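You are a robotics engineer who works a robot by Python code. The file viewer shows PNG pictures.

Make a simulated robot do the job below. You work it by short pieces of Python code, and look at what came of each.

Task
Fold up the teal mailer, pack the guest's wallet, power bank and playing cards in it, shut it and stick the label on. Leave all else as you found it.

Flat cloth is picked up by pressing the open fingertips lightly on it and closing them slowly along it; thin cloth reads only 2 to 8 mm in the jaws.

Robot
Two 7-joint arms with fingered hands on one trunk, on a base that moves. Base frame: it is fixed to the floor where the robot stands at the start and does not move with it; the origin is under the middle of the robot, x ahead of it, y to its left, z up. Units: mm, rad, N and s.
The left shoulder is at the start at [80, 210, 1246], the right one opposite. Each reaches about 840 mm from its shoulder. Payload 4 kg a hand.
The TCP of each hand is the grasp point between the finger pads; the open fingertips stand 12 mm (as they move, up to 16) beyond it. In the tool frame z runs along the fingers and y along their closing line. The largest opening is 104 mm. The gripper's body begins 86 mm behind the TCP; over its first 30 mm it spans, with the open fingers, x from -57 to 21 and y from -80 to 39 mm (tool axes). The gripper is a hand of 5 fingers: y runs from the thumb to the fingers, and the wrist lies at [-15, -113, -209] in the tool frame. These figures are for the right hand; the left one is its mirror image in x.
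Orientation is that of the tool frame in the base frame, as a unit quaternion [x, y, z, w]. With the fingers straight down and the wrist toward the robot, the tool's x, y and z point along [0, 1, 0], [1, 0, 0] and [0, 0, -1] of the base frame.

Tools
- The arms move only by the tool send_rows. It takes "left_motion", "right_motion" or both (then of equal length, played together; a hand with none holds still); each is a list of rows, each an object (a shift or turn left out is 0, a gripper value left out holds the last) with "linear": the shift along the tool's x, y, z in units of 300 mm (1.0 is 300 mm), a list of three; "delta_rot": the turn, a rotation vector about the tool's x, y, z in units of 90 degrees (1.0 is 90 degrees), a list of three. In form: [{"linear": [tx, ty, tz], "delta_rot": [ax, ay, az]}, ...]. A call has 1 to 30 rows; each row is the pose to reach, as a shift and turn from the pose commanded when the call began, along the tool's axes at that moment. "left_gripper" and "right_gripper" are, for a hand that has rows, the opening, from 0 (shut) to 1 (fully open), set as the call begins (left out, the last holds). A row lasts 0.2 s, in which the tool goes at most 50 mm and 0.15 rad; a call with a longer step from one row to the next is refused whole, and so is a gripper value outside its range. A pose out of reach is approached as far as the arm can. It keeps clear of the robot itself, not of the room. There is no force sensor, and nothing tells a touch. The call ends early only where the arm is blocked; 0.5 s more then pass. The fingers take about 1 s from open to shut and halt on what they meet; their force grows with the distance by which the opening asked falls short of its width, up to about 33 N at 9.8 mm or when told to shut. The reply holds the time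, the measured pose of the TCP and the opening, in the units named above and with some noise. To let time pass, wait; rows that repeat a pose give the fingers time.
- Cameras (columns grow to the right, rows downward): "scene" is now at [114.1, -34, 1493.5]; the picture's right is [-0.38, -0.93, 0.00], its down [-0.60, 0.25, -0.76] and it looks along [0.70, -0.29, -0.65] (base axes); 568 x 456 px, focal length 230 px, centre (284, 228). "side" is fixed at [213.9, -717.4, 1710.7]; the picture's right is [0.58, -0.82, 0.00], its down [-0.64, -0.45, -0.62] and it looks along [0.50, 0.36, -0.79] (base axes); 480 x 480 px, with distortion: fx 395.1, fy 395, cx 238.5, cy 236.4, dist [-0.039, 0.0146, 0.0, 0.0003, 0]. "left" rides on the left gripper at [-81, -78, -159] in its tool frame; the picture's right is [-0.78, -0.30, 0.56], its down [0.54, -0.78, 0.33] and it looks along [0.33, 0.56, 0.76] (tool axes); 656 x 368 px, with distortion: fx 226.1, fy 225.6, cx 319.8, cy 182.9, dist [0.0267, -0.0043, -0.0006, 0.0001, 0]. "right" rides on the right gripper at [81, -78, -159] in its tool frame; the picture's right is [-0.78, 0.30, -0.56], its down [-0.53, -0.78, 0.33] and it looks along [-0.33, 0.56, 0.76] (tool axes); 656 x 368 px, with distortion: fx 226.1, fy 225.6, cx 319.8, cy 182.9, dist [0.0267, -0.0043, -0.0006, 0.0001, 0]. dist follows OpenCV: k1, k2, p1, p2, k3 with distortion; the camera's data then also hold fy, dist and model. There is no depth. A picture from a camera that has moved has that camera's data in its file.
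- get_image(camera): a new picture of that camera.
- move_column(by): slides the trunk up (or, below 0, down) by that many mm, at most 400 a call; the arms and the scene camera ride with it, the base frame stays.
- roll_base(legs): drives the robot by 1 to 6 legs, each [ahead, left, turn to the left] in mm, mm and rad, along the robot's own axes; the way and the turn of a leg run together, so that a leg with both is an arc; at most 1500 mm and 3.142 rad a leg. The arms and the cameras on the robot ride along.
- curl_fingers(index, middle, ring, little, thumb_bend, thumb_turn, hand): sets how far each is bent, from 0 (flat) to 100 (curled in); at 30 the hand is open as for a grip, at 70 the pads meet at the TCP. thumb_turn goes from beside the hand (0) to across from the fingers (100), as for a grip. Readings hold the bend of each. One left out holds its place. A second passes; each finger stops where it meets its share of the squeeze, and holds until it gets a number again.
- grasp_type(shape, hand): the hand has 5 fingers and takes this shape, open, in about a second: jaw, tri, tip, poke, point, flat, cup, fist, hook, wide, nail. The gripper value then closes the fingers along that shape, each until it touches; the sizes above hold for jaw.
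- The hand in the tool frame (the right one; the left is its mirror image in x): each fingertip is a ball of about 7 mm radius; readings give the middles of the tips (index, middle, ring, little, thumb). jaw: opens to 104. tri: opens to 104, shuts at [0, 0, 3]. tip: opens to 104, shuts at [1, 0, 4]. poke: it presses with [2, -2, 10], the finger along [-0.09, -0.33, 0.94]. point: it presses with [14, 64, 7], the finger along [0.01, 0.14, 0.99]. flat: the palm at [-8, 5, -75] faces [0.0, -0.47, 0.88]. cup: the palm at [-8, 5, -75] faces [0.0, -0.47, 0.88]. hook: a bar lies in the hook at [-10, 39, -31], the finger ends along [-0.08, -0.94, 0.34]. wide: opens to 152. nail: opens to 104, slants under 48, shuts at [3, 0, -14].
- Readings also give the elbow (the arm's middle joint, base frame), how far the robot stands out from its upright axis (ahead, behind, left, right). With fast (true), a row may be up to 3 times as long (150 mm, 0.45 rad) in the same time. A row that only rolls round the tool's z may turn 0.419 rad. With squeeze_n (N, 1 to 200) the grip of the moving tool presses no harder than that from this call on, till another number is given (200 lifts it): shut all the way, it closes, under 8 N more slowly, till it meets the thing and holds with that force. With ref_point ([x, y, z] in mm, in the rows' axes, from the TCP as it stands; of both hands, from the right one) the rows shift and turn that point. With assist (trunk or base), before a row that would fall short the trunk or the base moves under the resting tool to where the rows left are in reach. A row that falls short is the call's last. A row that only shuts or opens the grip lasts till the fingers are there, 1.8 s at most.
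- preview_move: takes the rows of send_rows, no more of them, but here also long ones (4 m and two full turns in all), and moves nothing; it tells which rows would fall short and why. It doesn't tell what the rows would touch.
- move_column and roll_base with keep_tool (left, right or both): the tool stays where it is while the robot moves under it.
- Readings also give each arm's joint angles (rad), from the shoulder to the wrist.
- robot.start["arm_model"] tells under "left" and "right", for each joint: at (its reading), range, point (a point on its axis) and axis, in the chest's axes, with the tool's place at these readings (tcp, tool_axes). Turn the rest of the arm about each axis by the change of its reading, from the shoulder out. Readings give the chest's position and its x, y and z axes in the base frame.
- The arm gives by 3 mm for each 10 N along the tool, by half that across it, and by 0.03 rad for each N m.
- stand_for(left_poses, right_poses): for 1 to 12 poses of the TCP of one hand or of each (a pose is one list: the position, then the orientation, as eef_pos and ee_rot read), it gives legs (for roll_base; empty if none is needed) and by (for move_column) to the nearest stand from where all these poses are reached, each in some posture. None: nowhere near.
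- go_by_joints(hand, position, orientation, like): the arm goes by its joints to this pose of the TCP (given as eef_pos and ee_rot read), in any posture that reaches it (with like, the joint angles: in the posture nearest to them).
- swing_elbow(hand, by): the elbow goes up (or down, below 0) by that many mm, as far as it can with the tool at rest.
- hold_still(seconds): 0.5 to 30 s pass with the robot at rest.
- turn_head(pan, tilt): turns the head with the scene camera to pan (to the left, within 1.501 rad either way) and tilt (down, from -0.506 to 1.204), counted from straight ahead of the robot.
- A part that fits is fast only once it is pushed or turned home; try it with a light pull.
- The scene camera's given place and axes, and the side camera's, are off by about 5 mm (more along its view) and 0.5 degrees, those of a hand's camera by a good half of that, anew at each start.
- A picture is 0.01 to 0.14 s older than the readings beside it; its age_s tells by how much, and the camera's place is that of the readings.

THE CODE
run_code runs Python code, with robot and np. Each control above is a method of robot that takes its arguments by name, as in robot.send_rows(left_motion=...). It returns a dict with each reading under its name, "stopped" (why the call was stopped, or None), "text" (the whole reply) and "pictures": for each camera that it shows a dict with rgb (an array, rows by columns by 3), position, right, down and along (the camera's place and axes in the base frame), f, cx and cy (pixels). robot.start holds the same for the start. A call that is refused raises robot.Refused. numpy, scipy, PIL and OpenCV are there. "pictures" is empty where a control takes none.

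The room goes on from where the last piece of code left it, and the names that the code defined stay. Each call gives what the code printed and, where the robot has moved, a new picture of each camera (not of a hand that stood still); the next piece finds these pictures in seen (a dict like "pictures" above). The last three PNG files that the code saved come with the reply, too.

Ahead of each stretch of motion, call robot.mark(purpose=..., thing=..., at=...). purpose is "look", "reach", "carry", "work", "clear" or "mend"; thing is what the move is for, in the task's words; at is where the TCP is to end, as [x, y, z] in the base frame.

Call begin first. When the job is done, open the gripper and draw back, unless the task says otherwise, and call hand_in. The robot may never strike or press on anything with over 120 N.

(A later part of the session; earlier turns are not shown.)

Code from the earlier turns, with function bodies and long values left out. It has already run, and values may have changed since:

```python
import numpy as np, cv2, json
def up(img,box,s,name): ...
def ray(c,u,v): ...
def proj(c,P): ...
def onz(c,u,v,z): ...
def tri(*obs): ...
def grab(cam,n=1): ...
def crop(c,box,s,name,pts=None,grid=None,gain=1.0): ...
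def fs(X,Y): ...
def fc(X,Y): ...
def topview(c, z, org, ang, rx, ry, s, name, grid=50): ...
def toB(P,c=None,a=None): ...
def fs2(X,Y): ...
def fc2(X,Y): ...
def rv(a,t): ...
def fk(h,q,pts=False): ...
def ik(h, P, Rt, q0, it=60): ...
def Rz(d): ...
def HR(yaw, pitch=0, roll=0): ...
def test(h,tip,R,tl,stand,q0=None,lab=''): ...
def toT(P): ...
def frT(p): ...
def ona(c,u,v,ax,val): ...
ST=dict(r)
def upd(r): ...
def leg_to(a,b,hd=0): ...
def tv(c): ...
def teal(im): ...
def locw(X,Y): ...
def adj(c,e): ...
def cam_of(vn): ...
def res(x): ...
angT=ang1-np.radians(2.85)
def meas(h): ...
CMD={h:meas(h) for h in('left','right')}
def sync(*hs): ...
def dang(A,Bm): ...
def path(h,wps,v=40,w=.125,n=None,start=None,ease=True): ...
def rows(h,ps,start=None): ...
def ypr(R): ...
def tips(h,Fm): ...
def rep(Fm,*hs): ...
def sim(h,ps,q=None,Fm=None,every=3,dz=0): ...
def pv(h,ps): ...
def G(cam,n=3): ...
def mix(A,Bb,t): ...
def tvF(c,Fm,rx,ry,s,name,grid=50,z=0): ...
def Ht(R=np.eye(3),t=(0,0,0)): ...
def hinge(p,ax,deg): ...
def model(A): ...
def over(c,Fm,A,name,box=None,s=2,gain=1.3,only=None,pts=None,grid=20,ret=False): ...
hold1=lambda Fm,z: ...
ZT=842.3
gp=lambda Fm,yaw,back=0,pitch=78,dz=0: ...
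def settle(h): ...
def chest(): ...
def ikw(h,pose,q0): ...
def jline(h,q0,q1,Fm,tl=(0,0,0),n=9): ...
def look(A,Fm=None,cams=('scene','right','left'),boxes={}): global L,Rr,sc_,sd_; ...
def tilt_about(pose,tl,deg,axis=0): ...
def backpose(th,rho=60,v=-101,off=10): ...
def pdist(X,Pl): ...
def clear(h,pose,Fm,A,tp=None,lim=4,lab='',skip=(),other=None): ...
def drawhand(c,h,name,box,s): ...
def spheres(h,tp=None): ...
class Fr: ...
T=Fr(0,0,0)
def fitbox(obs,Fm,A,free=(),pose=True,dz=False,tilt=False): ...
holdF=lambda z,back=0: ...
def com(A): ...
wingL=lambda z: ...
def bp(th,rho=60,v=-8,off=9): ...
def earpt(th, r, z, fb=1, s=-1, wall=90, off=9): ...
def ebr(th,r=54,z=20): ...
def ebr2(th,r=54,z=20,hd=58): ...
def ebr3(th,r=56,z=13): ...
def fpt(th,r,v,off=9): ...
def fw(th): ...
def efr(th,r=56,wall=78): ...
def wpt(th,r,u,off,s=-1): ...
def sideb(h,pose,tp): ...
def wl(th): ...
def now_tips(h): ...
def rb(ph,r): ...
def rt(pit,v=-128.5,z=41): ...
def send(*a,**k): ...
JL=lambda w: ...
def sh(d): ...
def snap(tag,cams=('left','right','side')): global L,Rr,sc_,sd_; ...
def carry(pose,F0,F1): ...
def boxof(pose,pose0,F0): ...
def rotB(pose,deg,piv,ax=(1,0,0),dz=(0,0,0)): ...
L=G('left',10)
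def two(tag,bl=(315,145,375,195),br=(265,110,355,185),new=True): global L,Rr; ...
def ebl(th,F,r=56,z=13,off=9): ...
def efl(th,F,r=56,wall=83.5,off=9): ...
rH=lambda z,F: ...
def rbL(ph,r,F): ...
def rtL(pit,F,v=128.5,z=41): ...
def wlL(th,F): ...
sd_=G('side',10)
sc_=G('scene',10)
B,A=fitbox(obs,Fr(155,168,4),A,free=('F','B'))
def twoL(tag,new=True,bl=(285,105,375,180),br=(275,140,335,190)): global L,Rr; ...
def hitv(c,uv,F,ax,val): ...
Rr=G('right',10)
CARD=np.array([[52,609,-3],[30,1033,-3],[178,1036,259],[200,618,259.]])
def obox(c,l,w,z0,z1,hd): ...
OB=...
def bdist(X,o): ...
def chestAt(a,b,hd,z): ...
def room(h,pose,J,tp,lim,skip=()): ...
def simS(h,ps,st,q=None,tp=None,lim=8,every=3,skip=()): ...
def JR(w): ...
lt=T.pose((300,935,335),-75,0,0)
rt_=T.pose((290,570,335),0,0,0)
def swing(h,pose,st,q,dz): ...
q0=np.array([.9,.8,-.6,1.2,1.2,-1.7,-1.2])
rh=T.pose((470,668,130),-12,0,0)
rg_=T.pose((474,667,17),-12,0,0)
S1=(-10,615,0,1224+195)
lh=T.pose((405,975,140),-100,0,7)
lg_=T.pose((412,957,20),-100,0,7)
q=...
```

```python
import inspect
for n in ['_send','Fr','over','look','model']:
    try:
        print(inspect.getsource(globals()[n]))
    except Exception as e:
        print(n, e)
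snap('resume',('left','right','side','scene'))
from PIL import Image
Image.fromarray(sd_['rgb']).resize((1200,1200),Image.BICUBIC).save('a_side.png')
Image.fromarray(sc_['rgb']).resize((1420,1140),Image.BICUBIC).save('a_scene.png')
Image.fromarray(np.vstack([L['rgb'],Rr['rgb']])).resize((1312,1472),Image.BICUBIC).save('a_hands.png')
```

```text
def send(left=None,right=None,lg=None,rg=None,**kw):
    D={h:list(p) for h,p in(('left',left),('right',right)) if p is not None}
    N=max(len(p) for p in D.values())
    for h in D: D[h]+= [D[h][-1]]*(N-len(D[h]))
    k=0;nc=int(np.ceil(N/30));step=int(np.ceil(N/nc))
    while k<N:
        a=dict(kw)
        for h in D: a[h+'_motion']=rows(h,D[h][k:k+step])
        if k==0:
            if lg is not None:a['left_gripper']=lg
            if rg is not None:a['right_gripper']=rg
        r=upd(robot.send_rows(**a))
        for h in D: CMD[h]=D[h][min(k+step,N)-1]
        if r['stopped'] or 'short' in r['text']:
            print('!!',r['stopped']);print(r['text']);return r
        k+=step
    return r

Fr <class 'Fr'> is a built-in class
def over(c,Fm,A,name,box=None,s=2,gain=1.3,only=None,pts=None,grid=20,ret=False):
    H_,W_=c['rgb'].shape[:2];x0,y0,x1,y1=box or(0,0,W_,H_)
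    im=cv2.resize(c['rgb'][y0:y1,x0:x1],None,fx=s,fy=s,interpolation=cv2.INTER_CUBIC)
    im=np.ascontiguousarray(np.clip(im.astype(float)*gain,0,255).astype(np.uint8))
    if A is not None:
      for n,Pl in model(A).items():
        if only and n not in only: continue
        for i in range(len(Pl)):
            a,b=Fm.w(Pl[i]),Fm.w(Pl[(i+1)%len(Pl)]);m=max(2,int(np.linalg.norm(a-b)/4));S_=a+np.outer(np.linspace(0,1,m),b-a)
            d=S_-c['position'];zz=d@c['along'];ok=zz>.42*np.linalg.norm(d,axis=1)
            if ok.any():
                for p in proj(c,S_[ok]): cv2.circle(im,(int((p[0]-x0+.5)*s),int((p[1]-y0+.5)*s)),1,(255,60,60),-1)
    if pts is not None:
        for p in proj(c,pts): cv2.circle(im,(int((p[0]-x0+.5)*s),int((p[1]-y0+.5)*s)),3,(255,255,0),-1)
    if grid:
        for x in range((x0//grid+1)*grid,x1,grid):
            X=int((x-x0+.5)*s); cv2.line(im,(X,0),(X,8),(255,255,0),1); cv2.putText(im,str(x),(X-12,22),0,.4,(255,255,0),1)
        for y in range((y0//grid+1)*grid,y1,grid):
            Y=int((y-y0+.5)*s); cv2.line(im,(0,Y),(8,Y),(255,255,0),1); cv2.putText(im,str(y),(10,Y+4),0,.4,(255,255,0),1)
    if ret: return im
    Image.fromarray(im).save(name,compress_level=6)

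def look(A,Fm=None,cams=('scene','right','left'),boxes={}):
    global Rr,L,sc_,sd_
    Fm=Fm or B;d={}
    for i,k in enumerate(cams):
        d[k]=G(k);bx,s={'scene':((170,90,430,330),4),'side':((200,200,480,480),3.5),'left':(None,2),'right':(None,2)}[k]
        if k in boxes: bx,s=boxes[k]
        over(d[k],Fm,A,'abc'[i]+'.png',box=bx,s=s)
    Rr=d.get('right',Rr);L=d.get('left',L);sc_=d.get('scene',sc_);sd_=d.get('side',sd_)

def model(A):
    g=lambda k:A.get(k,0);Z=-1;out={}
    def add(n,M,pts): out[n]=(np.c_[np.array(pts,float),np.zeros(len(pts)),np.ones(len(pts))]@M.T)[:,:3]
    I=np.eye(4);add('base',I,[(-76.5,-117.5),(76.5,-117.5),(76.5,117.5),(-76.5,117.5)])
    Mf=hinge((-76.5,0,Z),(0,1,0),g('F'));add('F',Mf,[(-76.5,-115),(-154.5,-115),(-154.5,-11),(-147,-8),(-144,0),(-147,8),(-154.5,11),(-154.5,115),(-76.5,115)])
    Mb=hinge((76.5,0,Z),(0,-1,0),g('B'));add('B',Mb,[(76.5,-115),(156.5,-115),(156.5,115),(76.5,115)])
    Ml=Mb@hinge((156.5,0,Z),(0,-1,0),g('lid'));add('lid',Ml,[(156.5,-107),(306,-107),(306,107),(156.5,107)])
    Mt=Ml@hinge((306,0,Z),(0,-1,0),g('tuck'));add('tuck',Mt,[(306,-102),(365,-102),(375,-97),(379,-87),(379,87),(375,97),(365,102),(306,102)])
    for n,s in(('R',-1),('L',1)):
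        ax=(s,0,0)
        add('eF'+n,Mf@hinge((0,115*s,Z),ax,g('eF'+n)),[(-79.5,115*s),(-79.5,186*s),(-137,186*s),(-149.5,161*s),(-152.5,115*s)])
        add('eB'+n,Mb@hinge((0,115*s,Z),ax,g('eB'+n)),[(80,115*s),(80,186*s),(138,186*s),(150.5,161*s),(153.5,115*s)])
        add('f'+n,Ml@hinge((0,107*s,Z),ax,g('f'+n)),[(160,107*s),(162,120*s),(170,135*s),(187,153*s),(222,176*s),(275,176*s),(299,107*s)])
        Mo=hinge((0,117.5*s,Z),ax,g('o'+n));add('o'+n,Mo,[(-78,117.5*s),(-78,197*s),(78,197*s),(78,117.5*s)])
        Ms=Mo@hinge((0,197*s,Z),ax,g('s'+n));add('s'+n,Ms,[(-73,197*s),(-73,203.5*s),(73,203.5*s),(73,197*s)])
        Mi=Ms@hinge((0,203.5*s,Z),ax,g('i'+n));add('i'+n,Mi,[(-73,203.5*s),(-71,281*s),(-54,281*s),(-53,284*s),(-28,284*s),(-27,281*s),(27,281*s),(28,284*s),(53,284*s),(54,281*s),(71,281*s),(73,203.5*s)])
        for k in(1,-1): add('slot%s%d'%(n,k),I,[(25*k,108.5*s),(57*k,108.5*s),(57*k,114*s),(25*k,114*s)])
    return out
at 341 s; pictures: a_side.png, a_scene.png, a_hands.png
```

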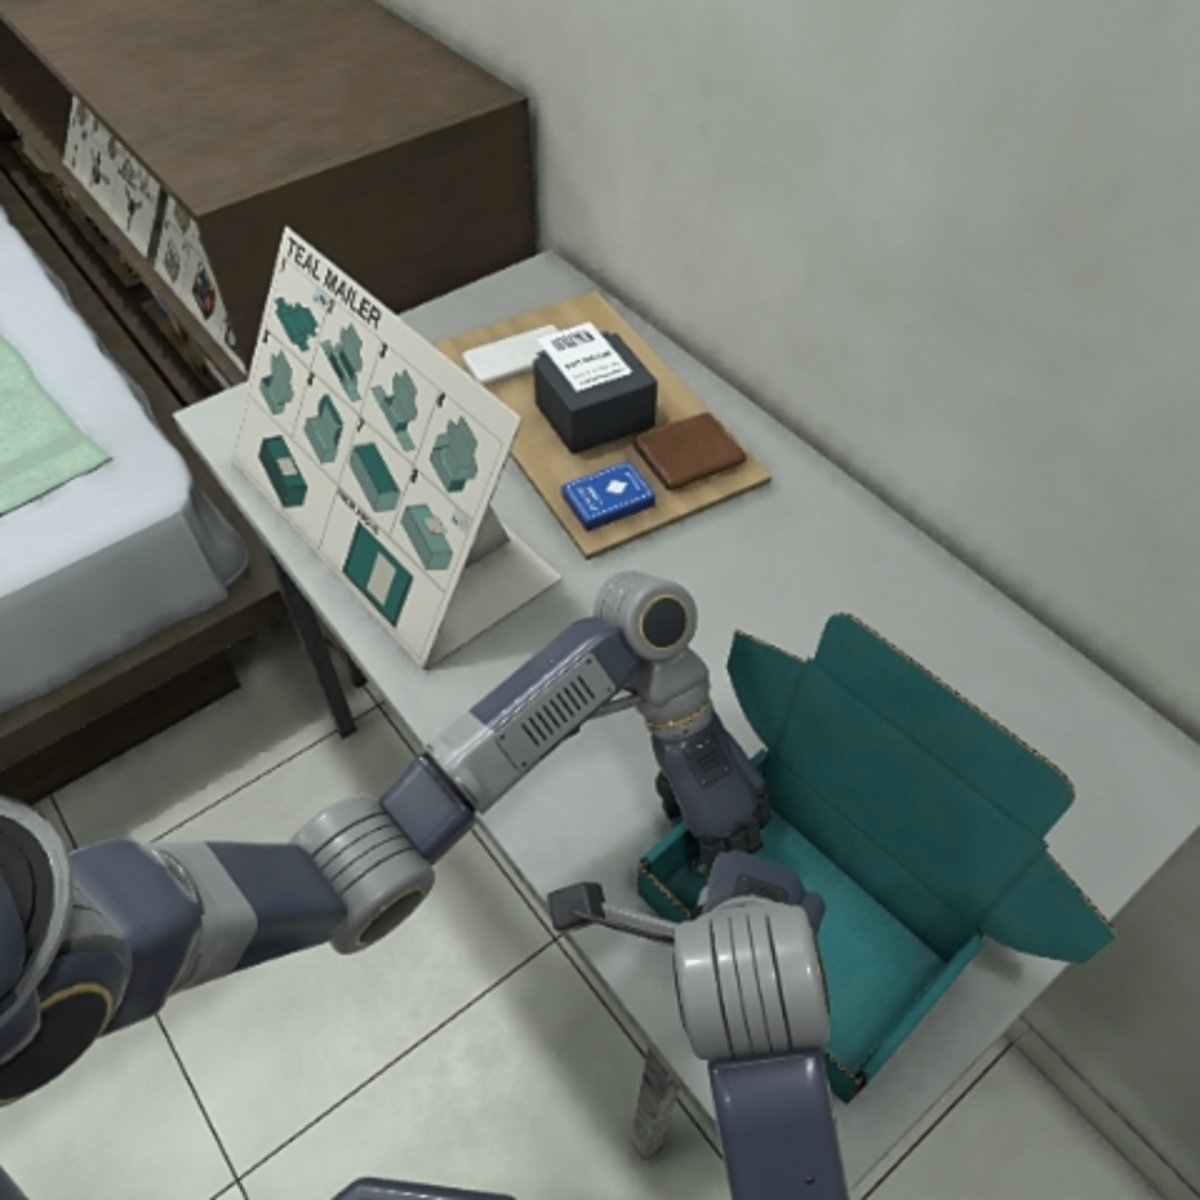

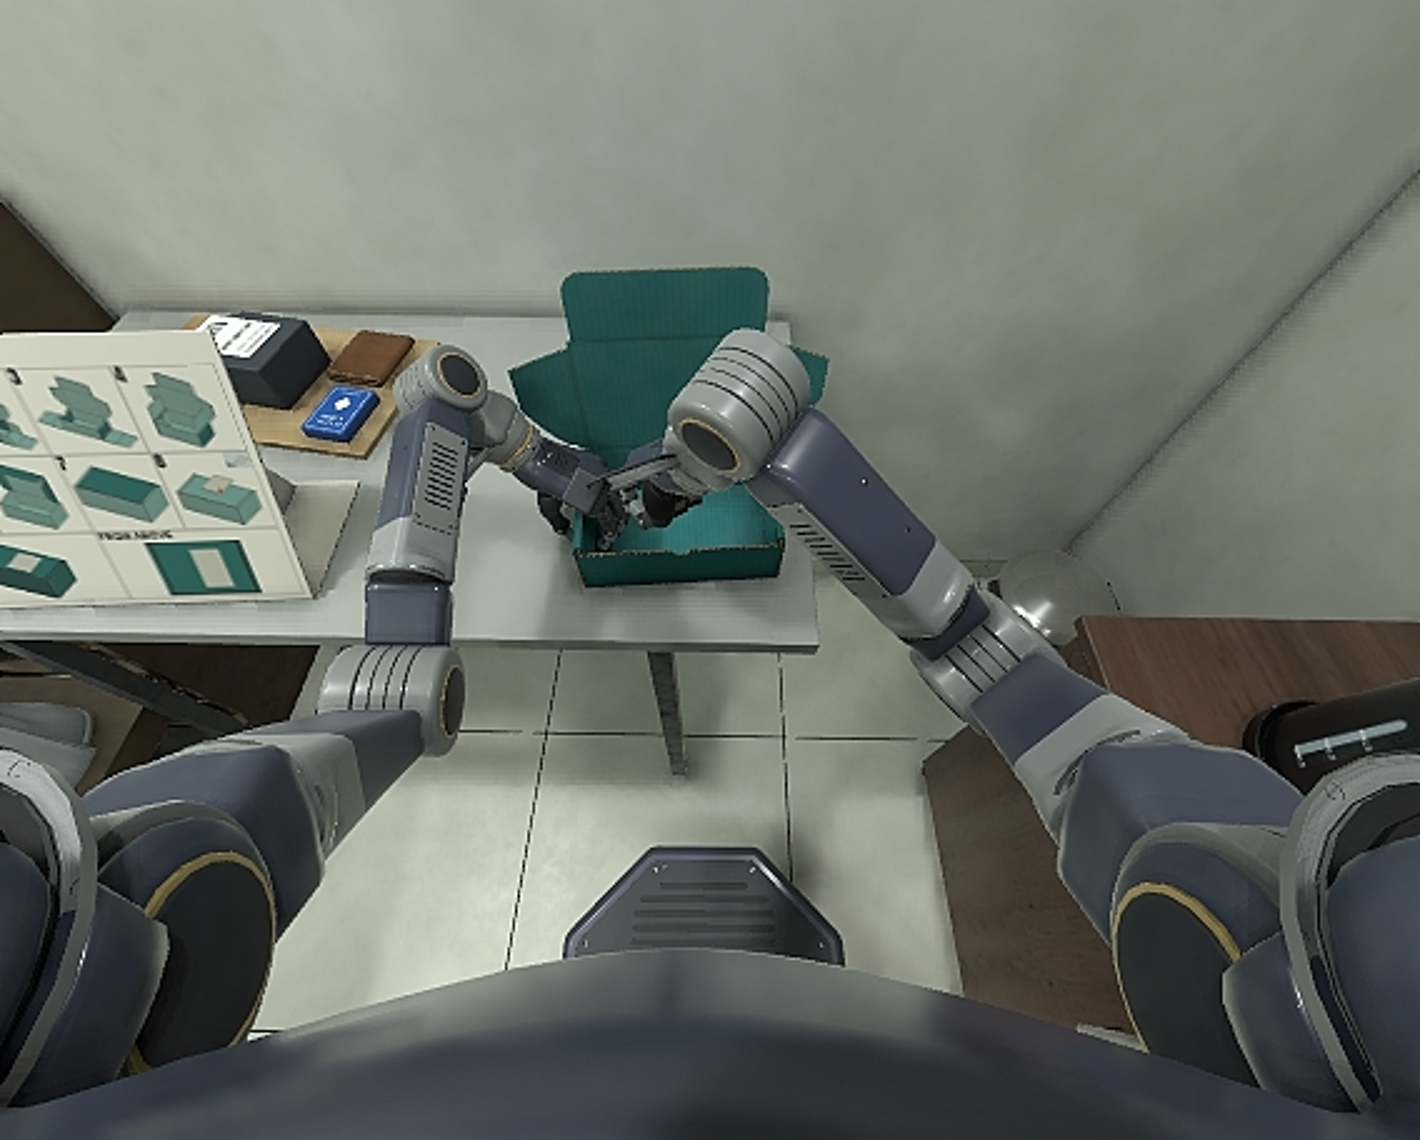

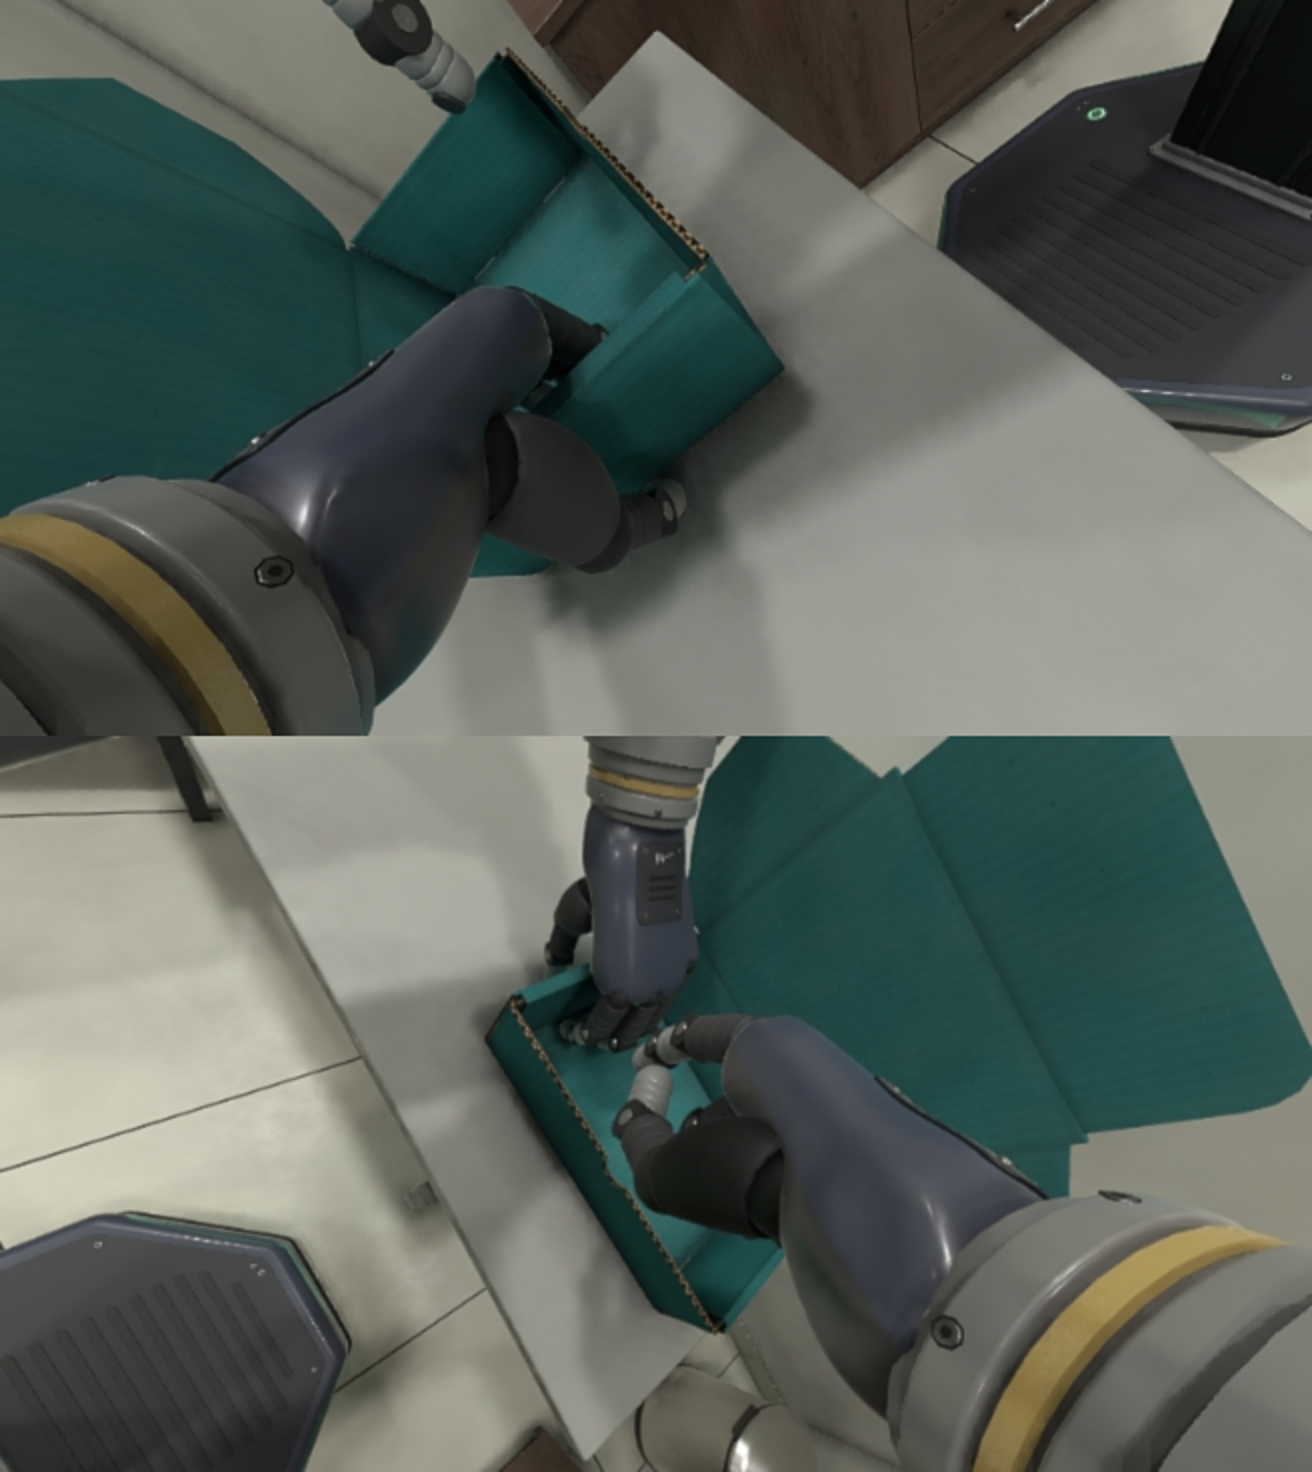

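```python
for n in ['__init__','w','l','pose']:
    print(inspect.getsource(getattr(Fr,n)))
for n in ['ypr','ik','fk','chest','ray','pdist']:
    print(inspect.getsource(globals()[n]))
rep(B); print(T.l([26.0,-571.6,ZT]), np.degrees(-0.275-angT), T.l(sd_['position']))
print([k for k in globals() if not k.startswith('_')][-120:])
over(sd_,B,A,'a.png',box=(230,230,480,480),s=4.5)
over(sd_,B,None,'b.png',box=(170,100,330,240),s=8,grid=10,gain=1.1)
over(sc_,B,None,'c.png',box=(0,110,190,250),s=7,grid=10,gain=1.1)
```

```text
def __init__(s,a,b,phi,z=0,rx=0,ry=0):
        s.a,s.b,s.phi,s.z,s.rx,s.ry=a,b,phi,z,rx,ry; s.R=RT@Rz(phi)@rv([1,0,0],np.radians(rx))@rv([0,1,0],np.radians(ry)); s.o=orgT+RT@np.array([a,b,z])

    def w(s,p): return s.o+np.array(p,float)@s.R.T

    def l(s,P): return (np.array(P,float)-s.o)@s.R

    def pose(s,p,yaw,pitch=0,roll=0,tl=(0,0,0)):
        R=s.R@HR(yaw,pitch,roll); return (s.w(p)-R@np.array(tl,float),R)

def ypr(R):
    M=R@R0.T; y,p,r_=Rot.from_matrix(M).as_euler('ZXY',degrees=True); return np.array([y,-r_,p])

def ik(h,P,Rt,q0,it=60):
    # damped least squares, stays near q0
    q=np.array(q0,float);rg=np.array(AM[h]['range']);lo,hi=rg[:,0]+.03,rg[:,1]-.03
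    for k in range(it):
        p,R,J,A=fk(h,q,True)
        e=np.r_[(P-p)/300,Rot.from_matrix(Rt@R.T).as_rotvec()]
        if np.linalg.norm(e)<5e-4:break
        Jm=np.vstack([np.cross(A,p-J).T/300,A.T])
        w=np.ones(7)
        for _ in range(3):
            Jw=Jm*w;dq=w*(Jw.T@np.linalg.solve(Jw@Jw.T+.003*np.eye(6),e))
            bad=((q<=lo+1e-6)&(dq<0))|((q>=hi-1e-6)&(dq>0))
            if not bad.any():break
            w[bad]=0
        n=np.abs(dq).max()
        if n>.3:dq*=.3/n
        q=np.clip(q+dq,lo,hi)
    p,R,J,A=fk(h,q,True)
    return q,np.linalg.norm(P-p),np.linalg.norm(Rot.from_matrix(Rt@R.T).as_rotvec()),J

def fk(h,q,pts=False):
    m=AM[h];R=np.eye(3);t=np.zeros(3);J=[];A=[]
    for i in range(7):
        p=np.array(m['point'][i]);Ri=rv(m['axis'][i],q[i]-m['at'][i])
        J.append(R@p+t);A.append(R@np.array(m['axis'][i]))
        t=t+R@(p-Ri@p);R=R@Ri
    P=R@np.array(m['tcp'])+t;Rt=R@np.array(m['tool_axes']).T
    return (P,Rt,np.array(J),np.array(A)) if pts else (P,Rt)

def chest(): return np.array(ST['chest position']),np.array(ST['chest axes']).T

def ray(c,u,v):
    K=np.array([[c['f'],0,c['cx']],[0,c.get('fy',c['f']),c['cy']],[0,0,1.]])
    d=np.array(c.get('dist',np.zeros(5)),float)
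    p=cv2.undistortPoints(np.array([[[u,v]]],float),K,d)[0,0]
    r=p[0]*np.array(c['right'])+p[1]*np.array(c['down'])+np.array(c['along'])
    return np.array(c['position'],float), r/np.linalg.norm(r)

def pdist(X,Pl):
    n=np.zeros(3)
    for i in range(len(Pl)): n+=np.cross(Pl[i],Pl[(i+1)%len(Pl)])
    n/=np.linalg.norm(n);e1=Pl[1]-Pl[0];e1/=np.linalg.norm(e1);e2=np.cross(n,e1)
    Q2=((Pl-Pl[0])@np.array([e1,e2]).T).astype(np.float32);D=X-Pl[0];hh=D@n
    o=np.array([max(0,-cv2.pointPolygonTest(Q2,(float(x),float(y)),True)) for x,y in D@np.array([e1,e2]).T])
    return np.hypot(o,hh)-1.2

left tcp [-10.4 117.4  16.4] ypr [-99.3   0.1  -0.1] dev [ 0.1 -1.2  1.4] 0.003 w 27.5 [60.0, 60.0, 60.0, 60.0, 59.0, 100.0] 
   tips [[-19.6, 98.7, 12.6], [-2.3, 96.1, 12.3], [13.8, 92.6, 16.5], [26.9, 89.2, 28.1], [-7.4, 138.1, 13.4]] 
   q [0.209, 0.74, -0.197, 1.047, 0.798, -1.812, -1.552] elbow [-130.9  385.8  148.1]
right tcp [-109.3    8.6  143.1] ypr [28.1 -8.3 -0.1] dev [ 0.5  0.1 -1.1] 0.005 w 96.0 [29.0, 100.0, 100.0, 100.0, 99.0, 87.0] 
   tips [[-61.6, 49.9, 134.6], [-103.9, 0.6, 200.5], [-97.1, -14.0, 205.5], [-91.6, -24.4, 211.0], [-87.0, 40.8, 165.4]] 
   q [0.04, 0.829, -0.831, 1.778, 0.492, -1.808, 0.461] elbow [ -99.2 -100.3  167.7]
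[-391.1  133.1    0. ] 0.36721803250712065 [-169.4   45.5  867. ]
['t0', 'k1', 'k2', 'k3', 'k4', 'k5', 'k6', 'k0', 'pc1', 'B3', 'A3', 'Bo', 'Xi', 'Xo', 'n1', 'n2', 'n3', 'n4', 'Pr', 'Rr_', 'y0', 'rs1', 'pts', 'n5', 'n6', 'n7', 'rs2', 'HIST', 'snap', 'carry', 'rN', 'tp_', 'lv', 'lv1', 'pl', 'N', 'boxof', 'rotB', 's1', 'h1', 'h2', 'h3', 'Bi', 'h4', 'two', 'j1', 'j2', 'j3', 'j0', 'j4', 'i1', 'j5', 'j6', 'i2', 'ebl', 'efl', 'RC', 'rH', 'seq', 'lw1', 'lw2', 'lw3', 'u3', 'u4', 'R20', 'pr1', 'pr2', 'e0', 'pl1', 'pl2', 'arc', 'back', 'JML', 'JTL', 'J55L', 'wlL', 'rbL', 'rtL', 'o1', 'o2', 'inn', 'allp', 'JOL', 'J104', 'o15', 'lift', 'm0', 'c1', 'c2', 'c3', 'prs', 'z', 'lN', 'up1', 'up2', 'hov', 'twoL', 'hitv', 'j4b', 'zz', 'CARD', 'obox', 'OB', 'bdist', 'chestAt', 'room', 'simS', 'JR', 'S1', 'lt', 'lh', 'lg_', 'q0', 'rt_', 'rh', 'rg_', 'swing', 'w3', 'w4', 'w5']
at 341 s; pictures: a.png, b.png, c.png
```

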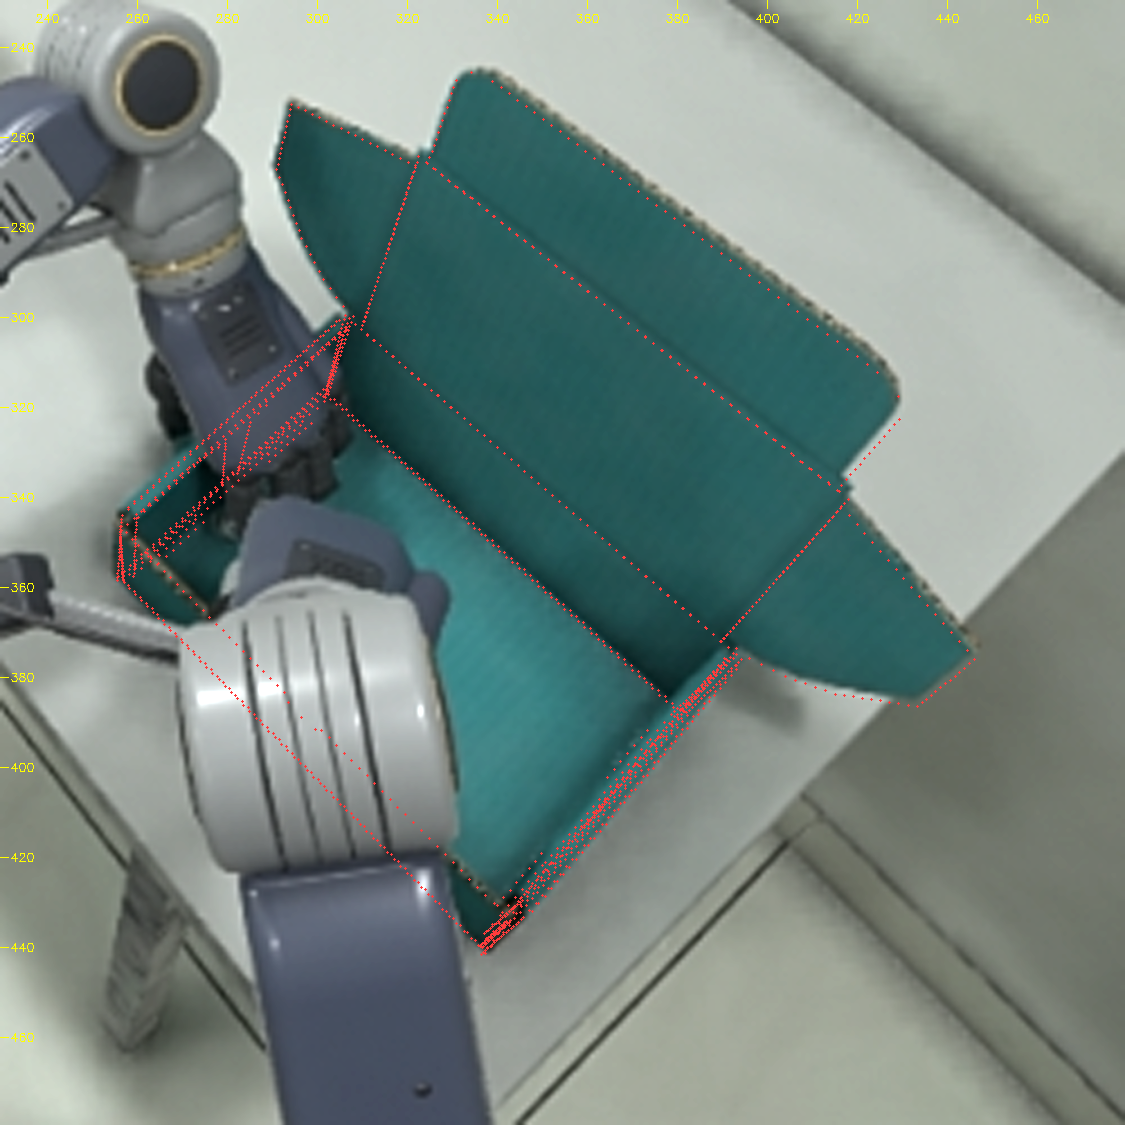

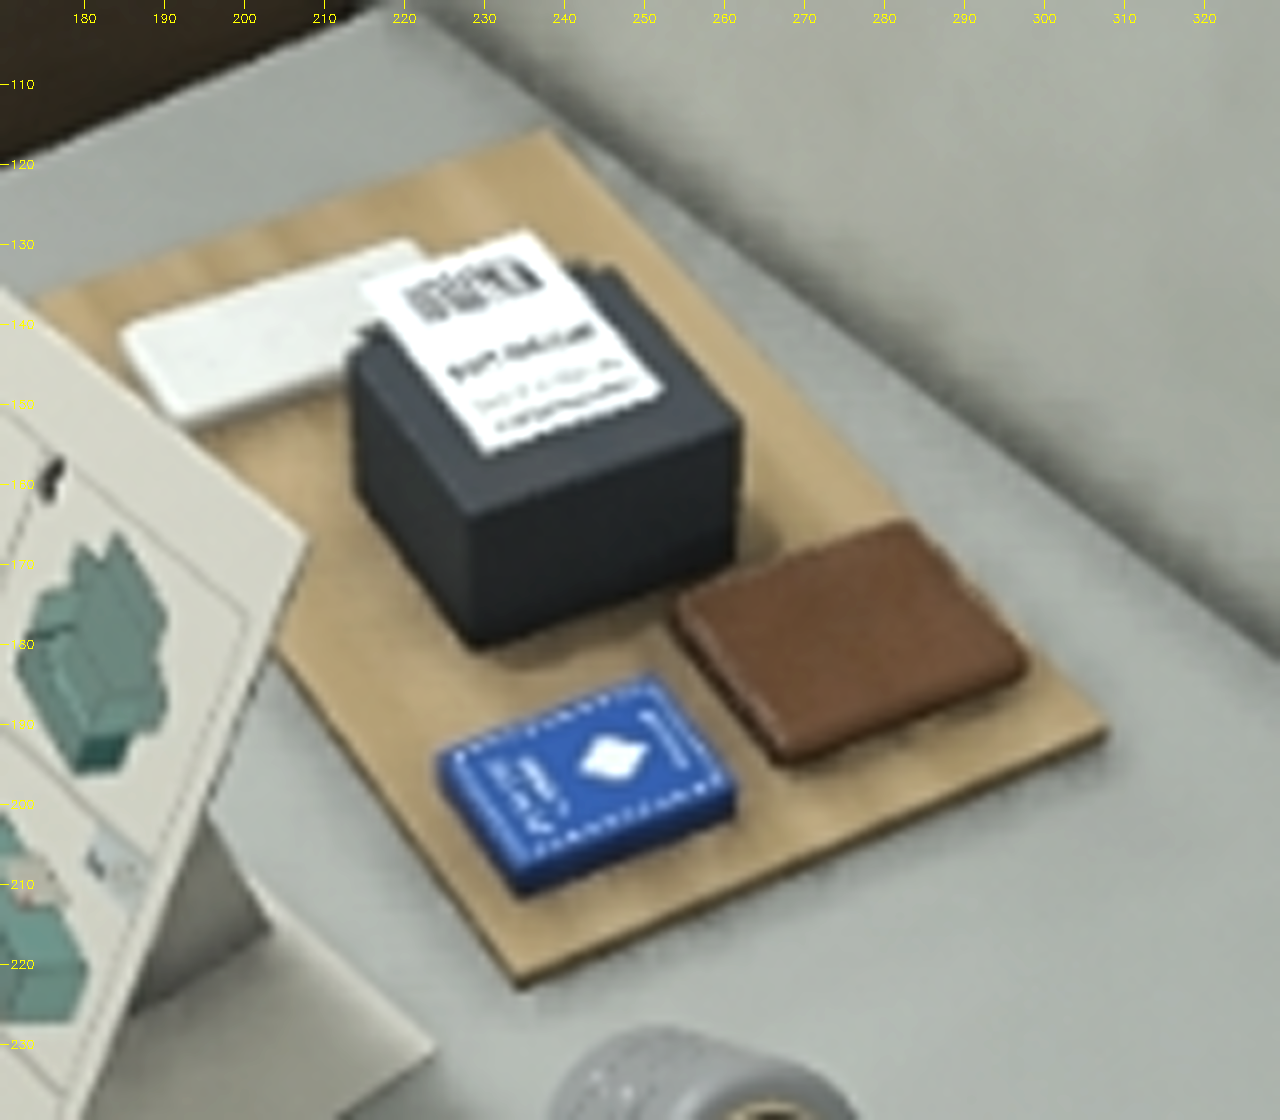

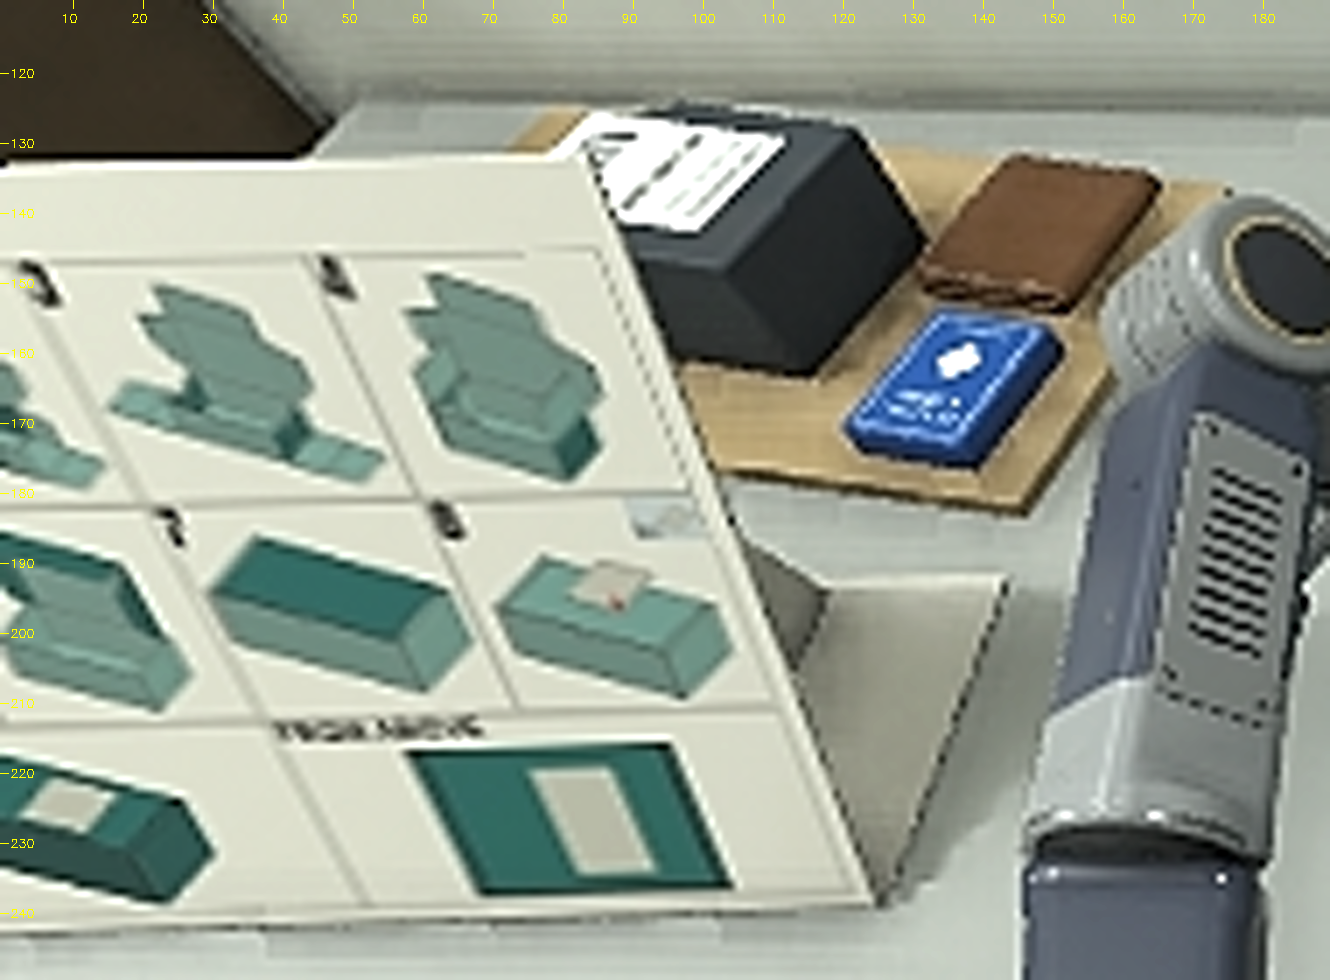

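```python
def pp(n,p,Fm=None):
    Fm=Fm or T;print(n,Fm.l(p[0]).round(1),ypr(Fm.R.T@p[1]).round(1))
for n in ['lt','lh','lg_','rt_','rh','rg_','w3','w4','w5']: pp(n,globals()[n])
print(S1)
S0=(-391,133,0.37,1419)
def relpose(pose,st0,st1):
    C0,A0=chestAt(*st0);C1,A1=chestAt(*st1);return (C1+A1@A0.T@(pose[0]-C0),A1@A0.T@pose[1])
up=np.array([0,0,195.])
L0=(CMD['left'][0]+up,CMD['left'][1]);R0_=(CMD['right'][0]+up,CMD['right'][1])
ltS=T.pose([390,900,335],-95,0,0); rtS=T.pose([465,660,300],-8,0,0)
l1=relpose(ltS,S1,S0);r1=relpose(rtS,S1,S0);pp('l1',l1);pp('r1',r1)
pl=path('left',[l1],start=L0);pr=path('right',[r1],start=R0_)
ql=simS('left',pl,S0,tp=JL(84));qr=simS('right',pr,S0,tp=JR(118))
for p in pl[::2]: clear('left',p,B,A,JL(84),lim=25)
for p in pr[::2]: clear('right',p,B,A,JR(118),lim=25)
for t in np.linspace(0,1,9):
    st=tuple(np.array(S0)*(1-t)+np.array(S1)*t);print('t',t)
    for h,p,q,tp in(('left',ltS,ql,JL(84)),('right',rtS,qr,JR(118))):
        pz=relpose(p,S1,st);simS(h,[pz],st,q,tp);clear(h,pz,B,A,tp,lim=50)
```

```text
lt [300. 935. 335.] [-75.  -0.   0.]
lh [405. 975. 140.] [-100.   -0.    7.]
lg_ [412. 957.  20.] [-100.   -0.    7.]
rt_ [290. 570. 335.] [-0. -0.  0.]
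rh [470. 668. 130.] [-12.  -0.   0.]
rg_ [474. 667.  17.] [-12.  -0.   0.]
w3 [146.8 187.2 135. ] [-57.6  -0.    0. ]
w4 [156.2 167.8  95. ] [-60.8  -0.    0. ]
w5 [156.2 167.8  12. ] [-60.8  -0.    0. ]
(-10, 615, 0, 1419)
l1 [  7.2 420.6 335. ] [-94.6  -0.    0. ]
r1 [ 83.7 181.1 300. ] [-7.6 -0.   0. ]
0 e0 [0.24, 0.73, -0.19, 1.09, 0.8, -1.86, -1.55] el [-136.  393.  340.] wr [150. 410. 431.] {}
3 e0 [0.74, 0.76, -0.66, 1.42, 1.2, -1.97, -1.36] el [-179.  485.  349.] wr [ 85. 477. 493.] {}
6 e0 [1.1, 0.93, -0.94, 1.57, 1.54, -1.98, -1.27] el [-225.  561.  389.] wr [ 31. 533. 544.] {}
0 e0 [0.04, 0.82, -0.84, 1.76, 0.45, -1.79, 0.5] el [-102.  -97.  363.] wr [-19. 116. 558.] {}
3 e0 [-0.04, 0.78, -0.88, 1.71, 0.19, -1.79, 0.82] el [-109.  -82.  355.] wr [-30. 148. 532.] {}
6 e0 [-0.13, 0.78, -0.89, 1.61, 0.01, -1.83, 1.09] el [-111.  -64.  354.] wr [-31. 181. 509.] {}
 {}
 {}
 {}
 {}
 {}
 {}
 {}
 {}
t 0.0
0 e0 [1.1, 0.93, -0.94, 1.57, 1.54, -1.98, -1.27] el [-225.  561.  389.] wr [ 31. 533. 544.] {}
 {}
0 e0 [-0.13, 0.78, -0.89, 1.61, 0.01, -1.83, 1.09] el [-111.  -64.  354.] wr [-31. 181. 509.] {}
 {}
t 0.125
0 e0 [1.1, 0.93, -0.94, 1.57, 1.54, -1.98, -1.27] el [-177.  621.  389.] wr [ 79. 592. 544.] {}
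 {}
0 e0 [-0.13, 0.78, -0.89, 1.61, 0.01, -1.83, 1.09] el [-63.  -4. 354.] wr [ 17. 241. 509.] {}
 {'idxD:tuck': 29, 'midD:tuck': 32, 'ringD:tuck': 36, 'litD:tuck': 40}
t 0.25
0 e0 [1.1, 0.93, -0.94, 1.57, 1.54, -1.98, -1.27] el [-129.  682.  389.] wr [127. 652. 544.] {}
 {}
0 e0 [-0.13, 0.78, -0.89, 1.61, 0.01, -1.83, 1.09] el [-16.  56. 354.] wr [ 65. 301. 509.] {}
 {'idxP:tuck': 35, 'idxD:tuck': 19, 'midP:tuck': 26, 'midD:tuck': 5, 'ringP:tuck': 25, 'ringD:tuck': -2, 'litP:tuck': 36, 'litD:tuck': 4}
t 0.375
0 e0 [1.1, 0.93, -0.94, 1.57, 1.54, -1.98, -1.27] el [-81. 742. 389.] wr [175. 712. 544.] {}
 {}
0 e0 [-0.13, 0.78, -0.89, 1.61, 0.01, -1.83, 1.09] el [ 32. 116. 354.] wr [112. 361. 509.] {}
 {}
t 0.5
0 e0 [1.1, 0.93, -0.94, 1.57, 1.54, -1.98, -1.27] el [-33. 802. 389.] wr [223. 772. 544.] {}
 {}
0 e0 [-0.13, 0.78, -0.89, 1.61, 0.01, -1.83, 1.09] el [ 79. 176. 354.] wr [160. 421. 509.] {}
 {}
t 0.625
0 e0 [1.1, 0.93, -0.94, 1.57, 1.54, -1.98, -1.27] el [ 15. 862. 389.] wr [271. 832. 544.] {}
 {}
0 e0 [-0.13, 0.78, -0.89, 1.61, 0.01, -1.83, 1.09] el [127. 236. 354.] wr [208. 481. 509.] {}
 {}
t 0.75
0 e0 [1.1, 0.93, -0.94, 1.57, 1.54, -1.98, -1.27] el [ 63. 922. 389.] wr [319. 892. 544.] {}
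 {}
0 e0 [-0.13, 0.78, -0.89, 1.61, 0.01, -1.83, 1.09] el [174. 296. 354.] wr [255. 541. 509.] {}
 {}
t 0.875
0 e0 [1.1, 0.93, -0.94, 1.57, 1.54, -1.98, -1.27] el [111. 982. 389.] wr [367. 952. 544.] {}
 {}
0 e0 [-0.13, 0.78, -0.89, 1.61, 0.01, -1.83, 1.09] el [222. 357. 354.] wr [303. 601. 509.] {}
 {}
t 1.0
0 e0 [1.1, 0.93, -0.94, 1.57, 1.54, -1.98, -1.27] el [ 159. 1042.  389.] wr [ 415. 1012.  544.] {}
 {}
0 e0 [-0.13, 0.78, -0.89, 1.61, 0.01, -1.83, 1.09] el [269. 417. 354.] wr [351. 661. 509.] {}
 {}
at 341 s; pictures: none, as the robot has not moved
```

```python
def room(h,pose,J,tp,lim,skip=()):
    C,Rd,nm=spheres(h,tp);X=T.l(pose[0]+C@pose[1].T);nh=len(X)
    t=np.linspace(0,1,8)[:,None];X=np.vstack([X,J[1]+(J[3]-J[1])*t,J[3]+(J[5]-J[3])*t,J[3]]);Rd=np.r_[Rd,[58]*8,np.linspace(58,46,8),68];nm=nm+['upper']*8+['fore']*8+['elbow'];out={}
    D={k:bdist(X,o) for k,o in OB.items() if k not in skip};D['card']=pdist(X,CARD)
    XB=B.l(T.w(X));M=model(A)
    for k in('lid','tuck','fL','fR','F','B','oL','oR','iL','iR'):
        if k not in skip and 'box' not in skip: D['box.'+k]=pdist(XB,M[k])
    for k,d in D.items():
        d=d-Rd;lm=np.full(len(d),lim if k not in('card','wall') else 45.);lm[nh:]=np.maximum(lm[nh:],40)
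        for j in np.where(d<lm)[0]: out[nm[j]+':'+k]=min(out.get(nm[j]+':'+k,99),round(float(d[j])))
    return out
ltS=T.pose([330,920,335],-85,0,0); rtS=T.pose([330,600,335],0,0,0)
l1=relpose(ltS,S1,S0);r1=relpose(rtS,S1,S0);pp('l1',l1);pp('r1',r1)
pl=path('left',[l1],start=L0);pr=path('right',[r1],start=R0_)
ql=simS('left',pl,S0,tp=JL(84));qr=simS('right',pr,S0,tp=JR(118))
for t in np.linspace(0,1,11):
    st=tuple(np.array(S0)*(1-t)+np.array(S1)*t);print('t %.1f'%t)
    for h,p,q,tp in(('left',ltS,ql,JL(84)),('right',rtS,qr,JR(118))):
        pz=relpose(p,S1,st);simS(h,[pz],st,q,tp,lim=40)
print('wallet')
q=simS('right',path('right',[rh,rg_],start=rtS),S1,qr,JR(118))
w2=T.pose([440,600,110],0);w2b=B.pose([-5,150,215],55);w3=B.pose([-5,20,150],86);w4=B.pose([-2,0,95],88);w5=B.pose([-2,0,12],88)
q=simS('right',path('right',[T.pose([474,667,60],-12),T.pose([400,520,160],10),B.pose([-10,190,230],55),w3,w4,w5],start=rg_),S1,q,JR(103),lim=15,every=2)
```

```text
l1 [-53.  440.2 335. ] [-84.6  -0.    0. ]
r1 [-50.9 120.2 335. ] [ 0.4 -0.   0. ]
0 e0 [0.24, 0.71, -0.19, 1.12, 0.8, -1.85, -1.53] el [-140.  392.  337.] wr [145. 410. 429.] {}
3 e0 [0.78, 0.65, -0.65, 1.53, 1.13, -1.97, -1.3] el [-203.  473.  329.] wr [ 55. 477. 483.] {}
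6 e0 [1.33, 0.82, -1.0, 1.78, 1.52, -1.97, -1.16] el [-282.  555.  365.] wr [-35. 545. 536.] {}
7 e0 [1.4, 0.85, -1.02, 1.8, 1.58, -1.98, -1.16] el [-295.  564.  372.] wr [-49. 555. 544.] {}
0 e0 [0.06, 0.8, -0.85, 1.83, 0.44, -1.83, 0.51] el [-108. -101.  358.] wr [-34. 109. 560.] {}
3 e0 [0.22, 0.86, -1.23, 2.11, 0.36, -1.98, 1.11] el [ -98. -140.  376.] wr [-124.  104.  550.] {}
5 e0 [0.24, 1.18, -1.53, 2.2, 0.61, -1.98, 1.69] el [ -47. -160.  464.] wr [-164.  105.  544.] {}
t 0.0
0 e0 [1.4, 0.85, -1.02, 1.8, 1.58, -1.98, -1.16] el [-295.  564.  372.] wr [-49. 555. 544.] {}
0 e0 [0.24, 1.18, -1.53, 2.2, 0.61, -1.98, 1.69] el [ -47. -160.  464.] wr [-164.  105.  544.] {}
t 0.1
0 e0 [1.4, 0.85, -1.02, 1.8, 1.58, -1.98, -1.16] el [-256.  612.  372.] wr [-10. 603. 544.] {}
0 e0 [0.24, 1.18, -1.53, 2.2, 0.61, -1.98, 1.69] el [  -9. -112.  464.] wr [-126.  153.  544.] {}
t 0.2
0 e0 [1.4, 0.85, -1.02, 1.8, 1.58, -1.98, -1.16] el [-218.  660.  372.] wr [ 28. 651. 544.] {}
0 e0 [0.24, 1.18, -1.53, 2.2, 0.61, -1.98, 1.69] el [ 29. -65. 464.] wr [-88. 201. 544.] {}
t 0.3
0 e0 [1.4, 0.85, -1.02, 1.8, 1.58, -1.98, -1.16] el [-180.  708.  372.] wr [ 66. 699. 544.] {}
0 e0 [0.24, 1.18, -1.53, 2.2, 0.61, -1.98, 1.69] el [ 67. -17. 464.] wr [-50. 249. 544.] {}
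t 0.4
0 e0 [1.4, 0.85, -1.02, 1.8, 1.58, -1.98, -1.16] el [-141.  756.  372.] wr [105. 747. 544.] {}
0 e0 [0.24, 1.18, -1.53, 2.2, 0.61, -1.98, 1.69] el [105.  31. 464.] wr [-12. 297. 544.] {}
t 0.5
0 e0 [1.4, 0.85, -1.02, 1.8, 1.58, -1.98, -1.16] el [-103.  804.  372.] wr [143. 795. 544.] {}
0 e0 [0.24, 1.18, -1.53, 2.2, 0.61, -1.98, 1.69] el [143.  79. 464.] wr [ 26. 345. 544.] {}
t 0.6
0 e0 [1.4, 0.85, -1.02, 1.8, 1.58, -1.98, -1.16] el [-65. 852. 372.] wr [182. 842. 544.] {}
0 e0 [0.24, 1.18, -1.53, 2.2, 0.61, -1.98, 1.69] el [180. 127. 464.] wr [ 64. 393. 544.] {}
t 0.7
0 e0 [1.4, 0.85, -1.02, 1.8, 1.58, -1.98, -1.16] el [-26. 901. 372.] wr [220. 890. 544.] {}
0 e0 [0.24, 1.18, -1.53, 2.2, 0.61, -1.98, 1.69] el [218. 175. 464.] wr [102. 441. 544.] {}
t 0.8
0 e0 [1.4, 0.85, -1.02, 1.8, 1.58, -1.98, -1.16] el [ 12. 949. 372.] wr [258. 938. 544.] {}
0 e0 [0.24, 1.18, -1.53, 2.2, 0.61, -1.98, 1.69] el [256. 223. 464.] wr [140. 489. 544.] {}
t 0.9
0 e0 [1.4, 0.85, -1.02, 1.8, 1.58, -1.98, -1.16] el [ 51. 997. 372.] wr [297. 986. 544.] {}
0 e0 [0.24, 1.18, -1.53, 2.2, 0.61, -1.98, 1.69] el [294. 271. 464.] wr [179. 537. 544.] {}
t 1.0
0 e0 [1.4, 0.85, -1.02, 1.8, 1.58, -1.98, -1.16] el [  89. 1045.  372.] wr [ 335. 1034.  544.] {}
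0 e0 [0.24, 1.18, -1.53, 2.2, 0.61, -1.98, 1.69] el [332. 319. 464.] wr [217. 585. 544.] {}
wallet
0 e0 [0.24, 1.17, -1.56, 2.12, 0.58, -1.91, 1.68] el [331. 320. 462.] wr [234. 596. 531.] {}
3 e0 [0.15, 1.1, -1.65, 1.69, 0.45, -1.62, 1.66] el [329. 346. 442.] wr [314. 646. 447.] {}
6 e0 [0.01, 0.98, -1.68, 1.3, 0.36, -1.39, 1.73] el [318. 383. 413.] wr [355. 675. 352.] {}
9 e0 [-0.14, 0.84, -1.71, 0.92, 0.28, -1.12, 1.82] el [294. 417. 380.] wr [360. 677. 244.] {'idxD:wallet': 8, 'midD:wallet': 7}
10 e0 [-0.17, 0.82, -1.71, 0.85, 0.27, -1.06, 1.84] el [289. 425. 375.] wr [360. 676. 226.] {'idxD:wallet': -1, 'midD:wallet': -1, 'ringD:wallet': 1, 'litD:wallet': 8, 'thD:wallet': 2, 'idxD:tray': -2, 'midD:tray': -2, 'ringD:tray': 2, 'thD:tray': -2}
0 e0 [-0.12, 0.85, -1.71, 0.95, 0.28, -1.13, 1.81] el [295. 414. 381.] wr [360. 676. 249.] {'idxD:wallet': 6, 'midD:wallet': 5, 'ringD:wallet': 8, 'thD:wallet': 6}
2 e0 [0.12, 0.91, -1.79, 1.28, 0.28, -1.22, 1.69] el [304. 358. 398.] wr [351. 640. 306.] {}
4 e0 [0.53, 1.0, -2.0, 1.68, 0.25, -1.19, 1.56] el [281. 261. 423.] wr [321. 549. 347.] {}
6 e0 [0.84, 1.15, -2.2, 1.96, 0.22, -1.05, 1.46] el [242. 188. 466.] wr [282. 471. 375.] {}
8 e0 [1.11, 1.33, -2.41, 2.2, 0.09, -0.84, 1.39] el [188. 136. 521.] wr [223. 409. 399.] {}
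10 e1 [1.84, 1.3, -2.54, 2.37, 0.38, -0.58, 0.4] el [-21. 126. 513.] wr [156. 350. 420.] {}
11 e13 [1.84, 1.53, -2.54, 2.4, 0.65, -0.4, 0.16] el [-23. 119. 581.] wr [144. 323. 436.] {}
12 e24 [1.84, 1.71, -2.54, 2.39, 1.16, -0.28, -0.36] el [-21. 124. 634.] wr [138. 298. 448.] {}
13 e32 [1.84, 1.82, -2.54, 2.36, 1.81, -0.28, -1.06] el [-19. 133. 667.] wr [137. 276. 454.] {}
14 e33 [1.84, 1.87, -2.54, 2.3, 2.2, -0.37, -1.53] el [-18. 138. 683.] wr [138. 253. 453.] {}
15 e28 [1.84, 1.88, -2.54, 2.18, 2.41, -0.51, -1.84] el [-18. 138. 684.] wr [143. 219. 443.] {}
16 e21 [1.84, 1.84, -2.54, 2.0, 2.49, -0.68, -2.07] el [-19. 134. 672.] wr [148. 173. 425.] {}
17 e10 [1.84, 1.76, -2.54, 1.81, 2.5, -0.83, -2.24] el [-21. 128. 650.] wr [149. 128. 402.] {}
18 e0 [1.82, 1.68, -2.53, 1.64, 2.47, -0.95, -2.38] el [-17. 122. 625.] wr [151.  92. 378.] {}
20 e0 [1.72, 1.47, -2.54, 1.32, 2.41, -1.06, -2.51] el [ 10. 111. 563.] wr [172.  56. 316.] {'fore:box.tuck': 33}
21 e0 [1.71, 1.35, -2.53, 1.19, 2.37, -1.06, -2.54] el [ 15. 114. 526.] wr [173.  55. 278.] {'fore:box.tuck': 28}
22 e0 [1.68, 1.23, -2.54, 1.05, 2.36, -1.06, -2.59] el [ 25. 121. 492.] wr [173.  55. 239.] {'fore:box.lid': 27, 'fore:box.tuck': 27, 'fore:box.fR': 28}
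23 e0 [1.66, 1.17, -2.53, 0.98, 2.36, -1.06, -2.62] el [ 30. 125. 476.] wr [173.  55. 221.] {'idxD:table': 5, 'midD:table': 4, 'ringD:table': 8, 'thD:table': 4, 'fore:box.lid': 26, 'fore:box.tuck': 27, 'fore:box.fR': 26}
at 341 s; pictures: none, as the robot has not moved
```

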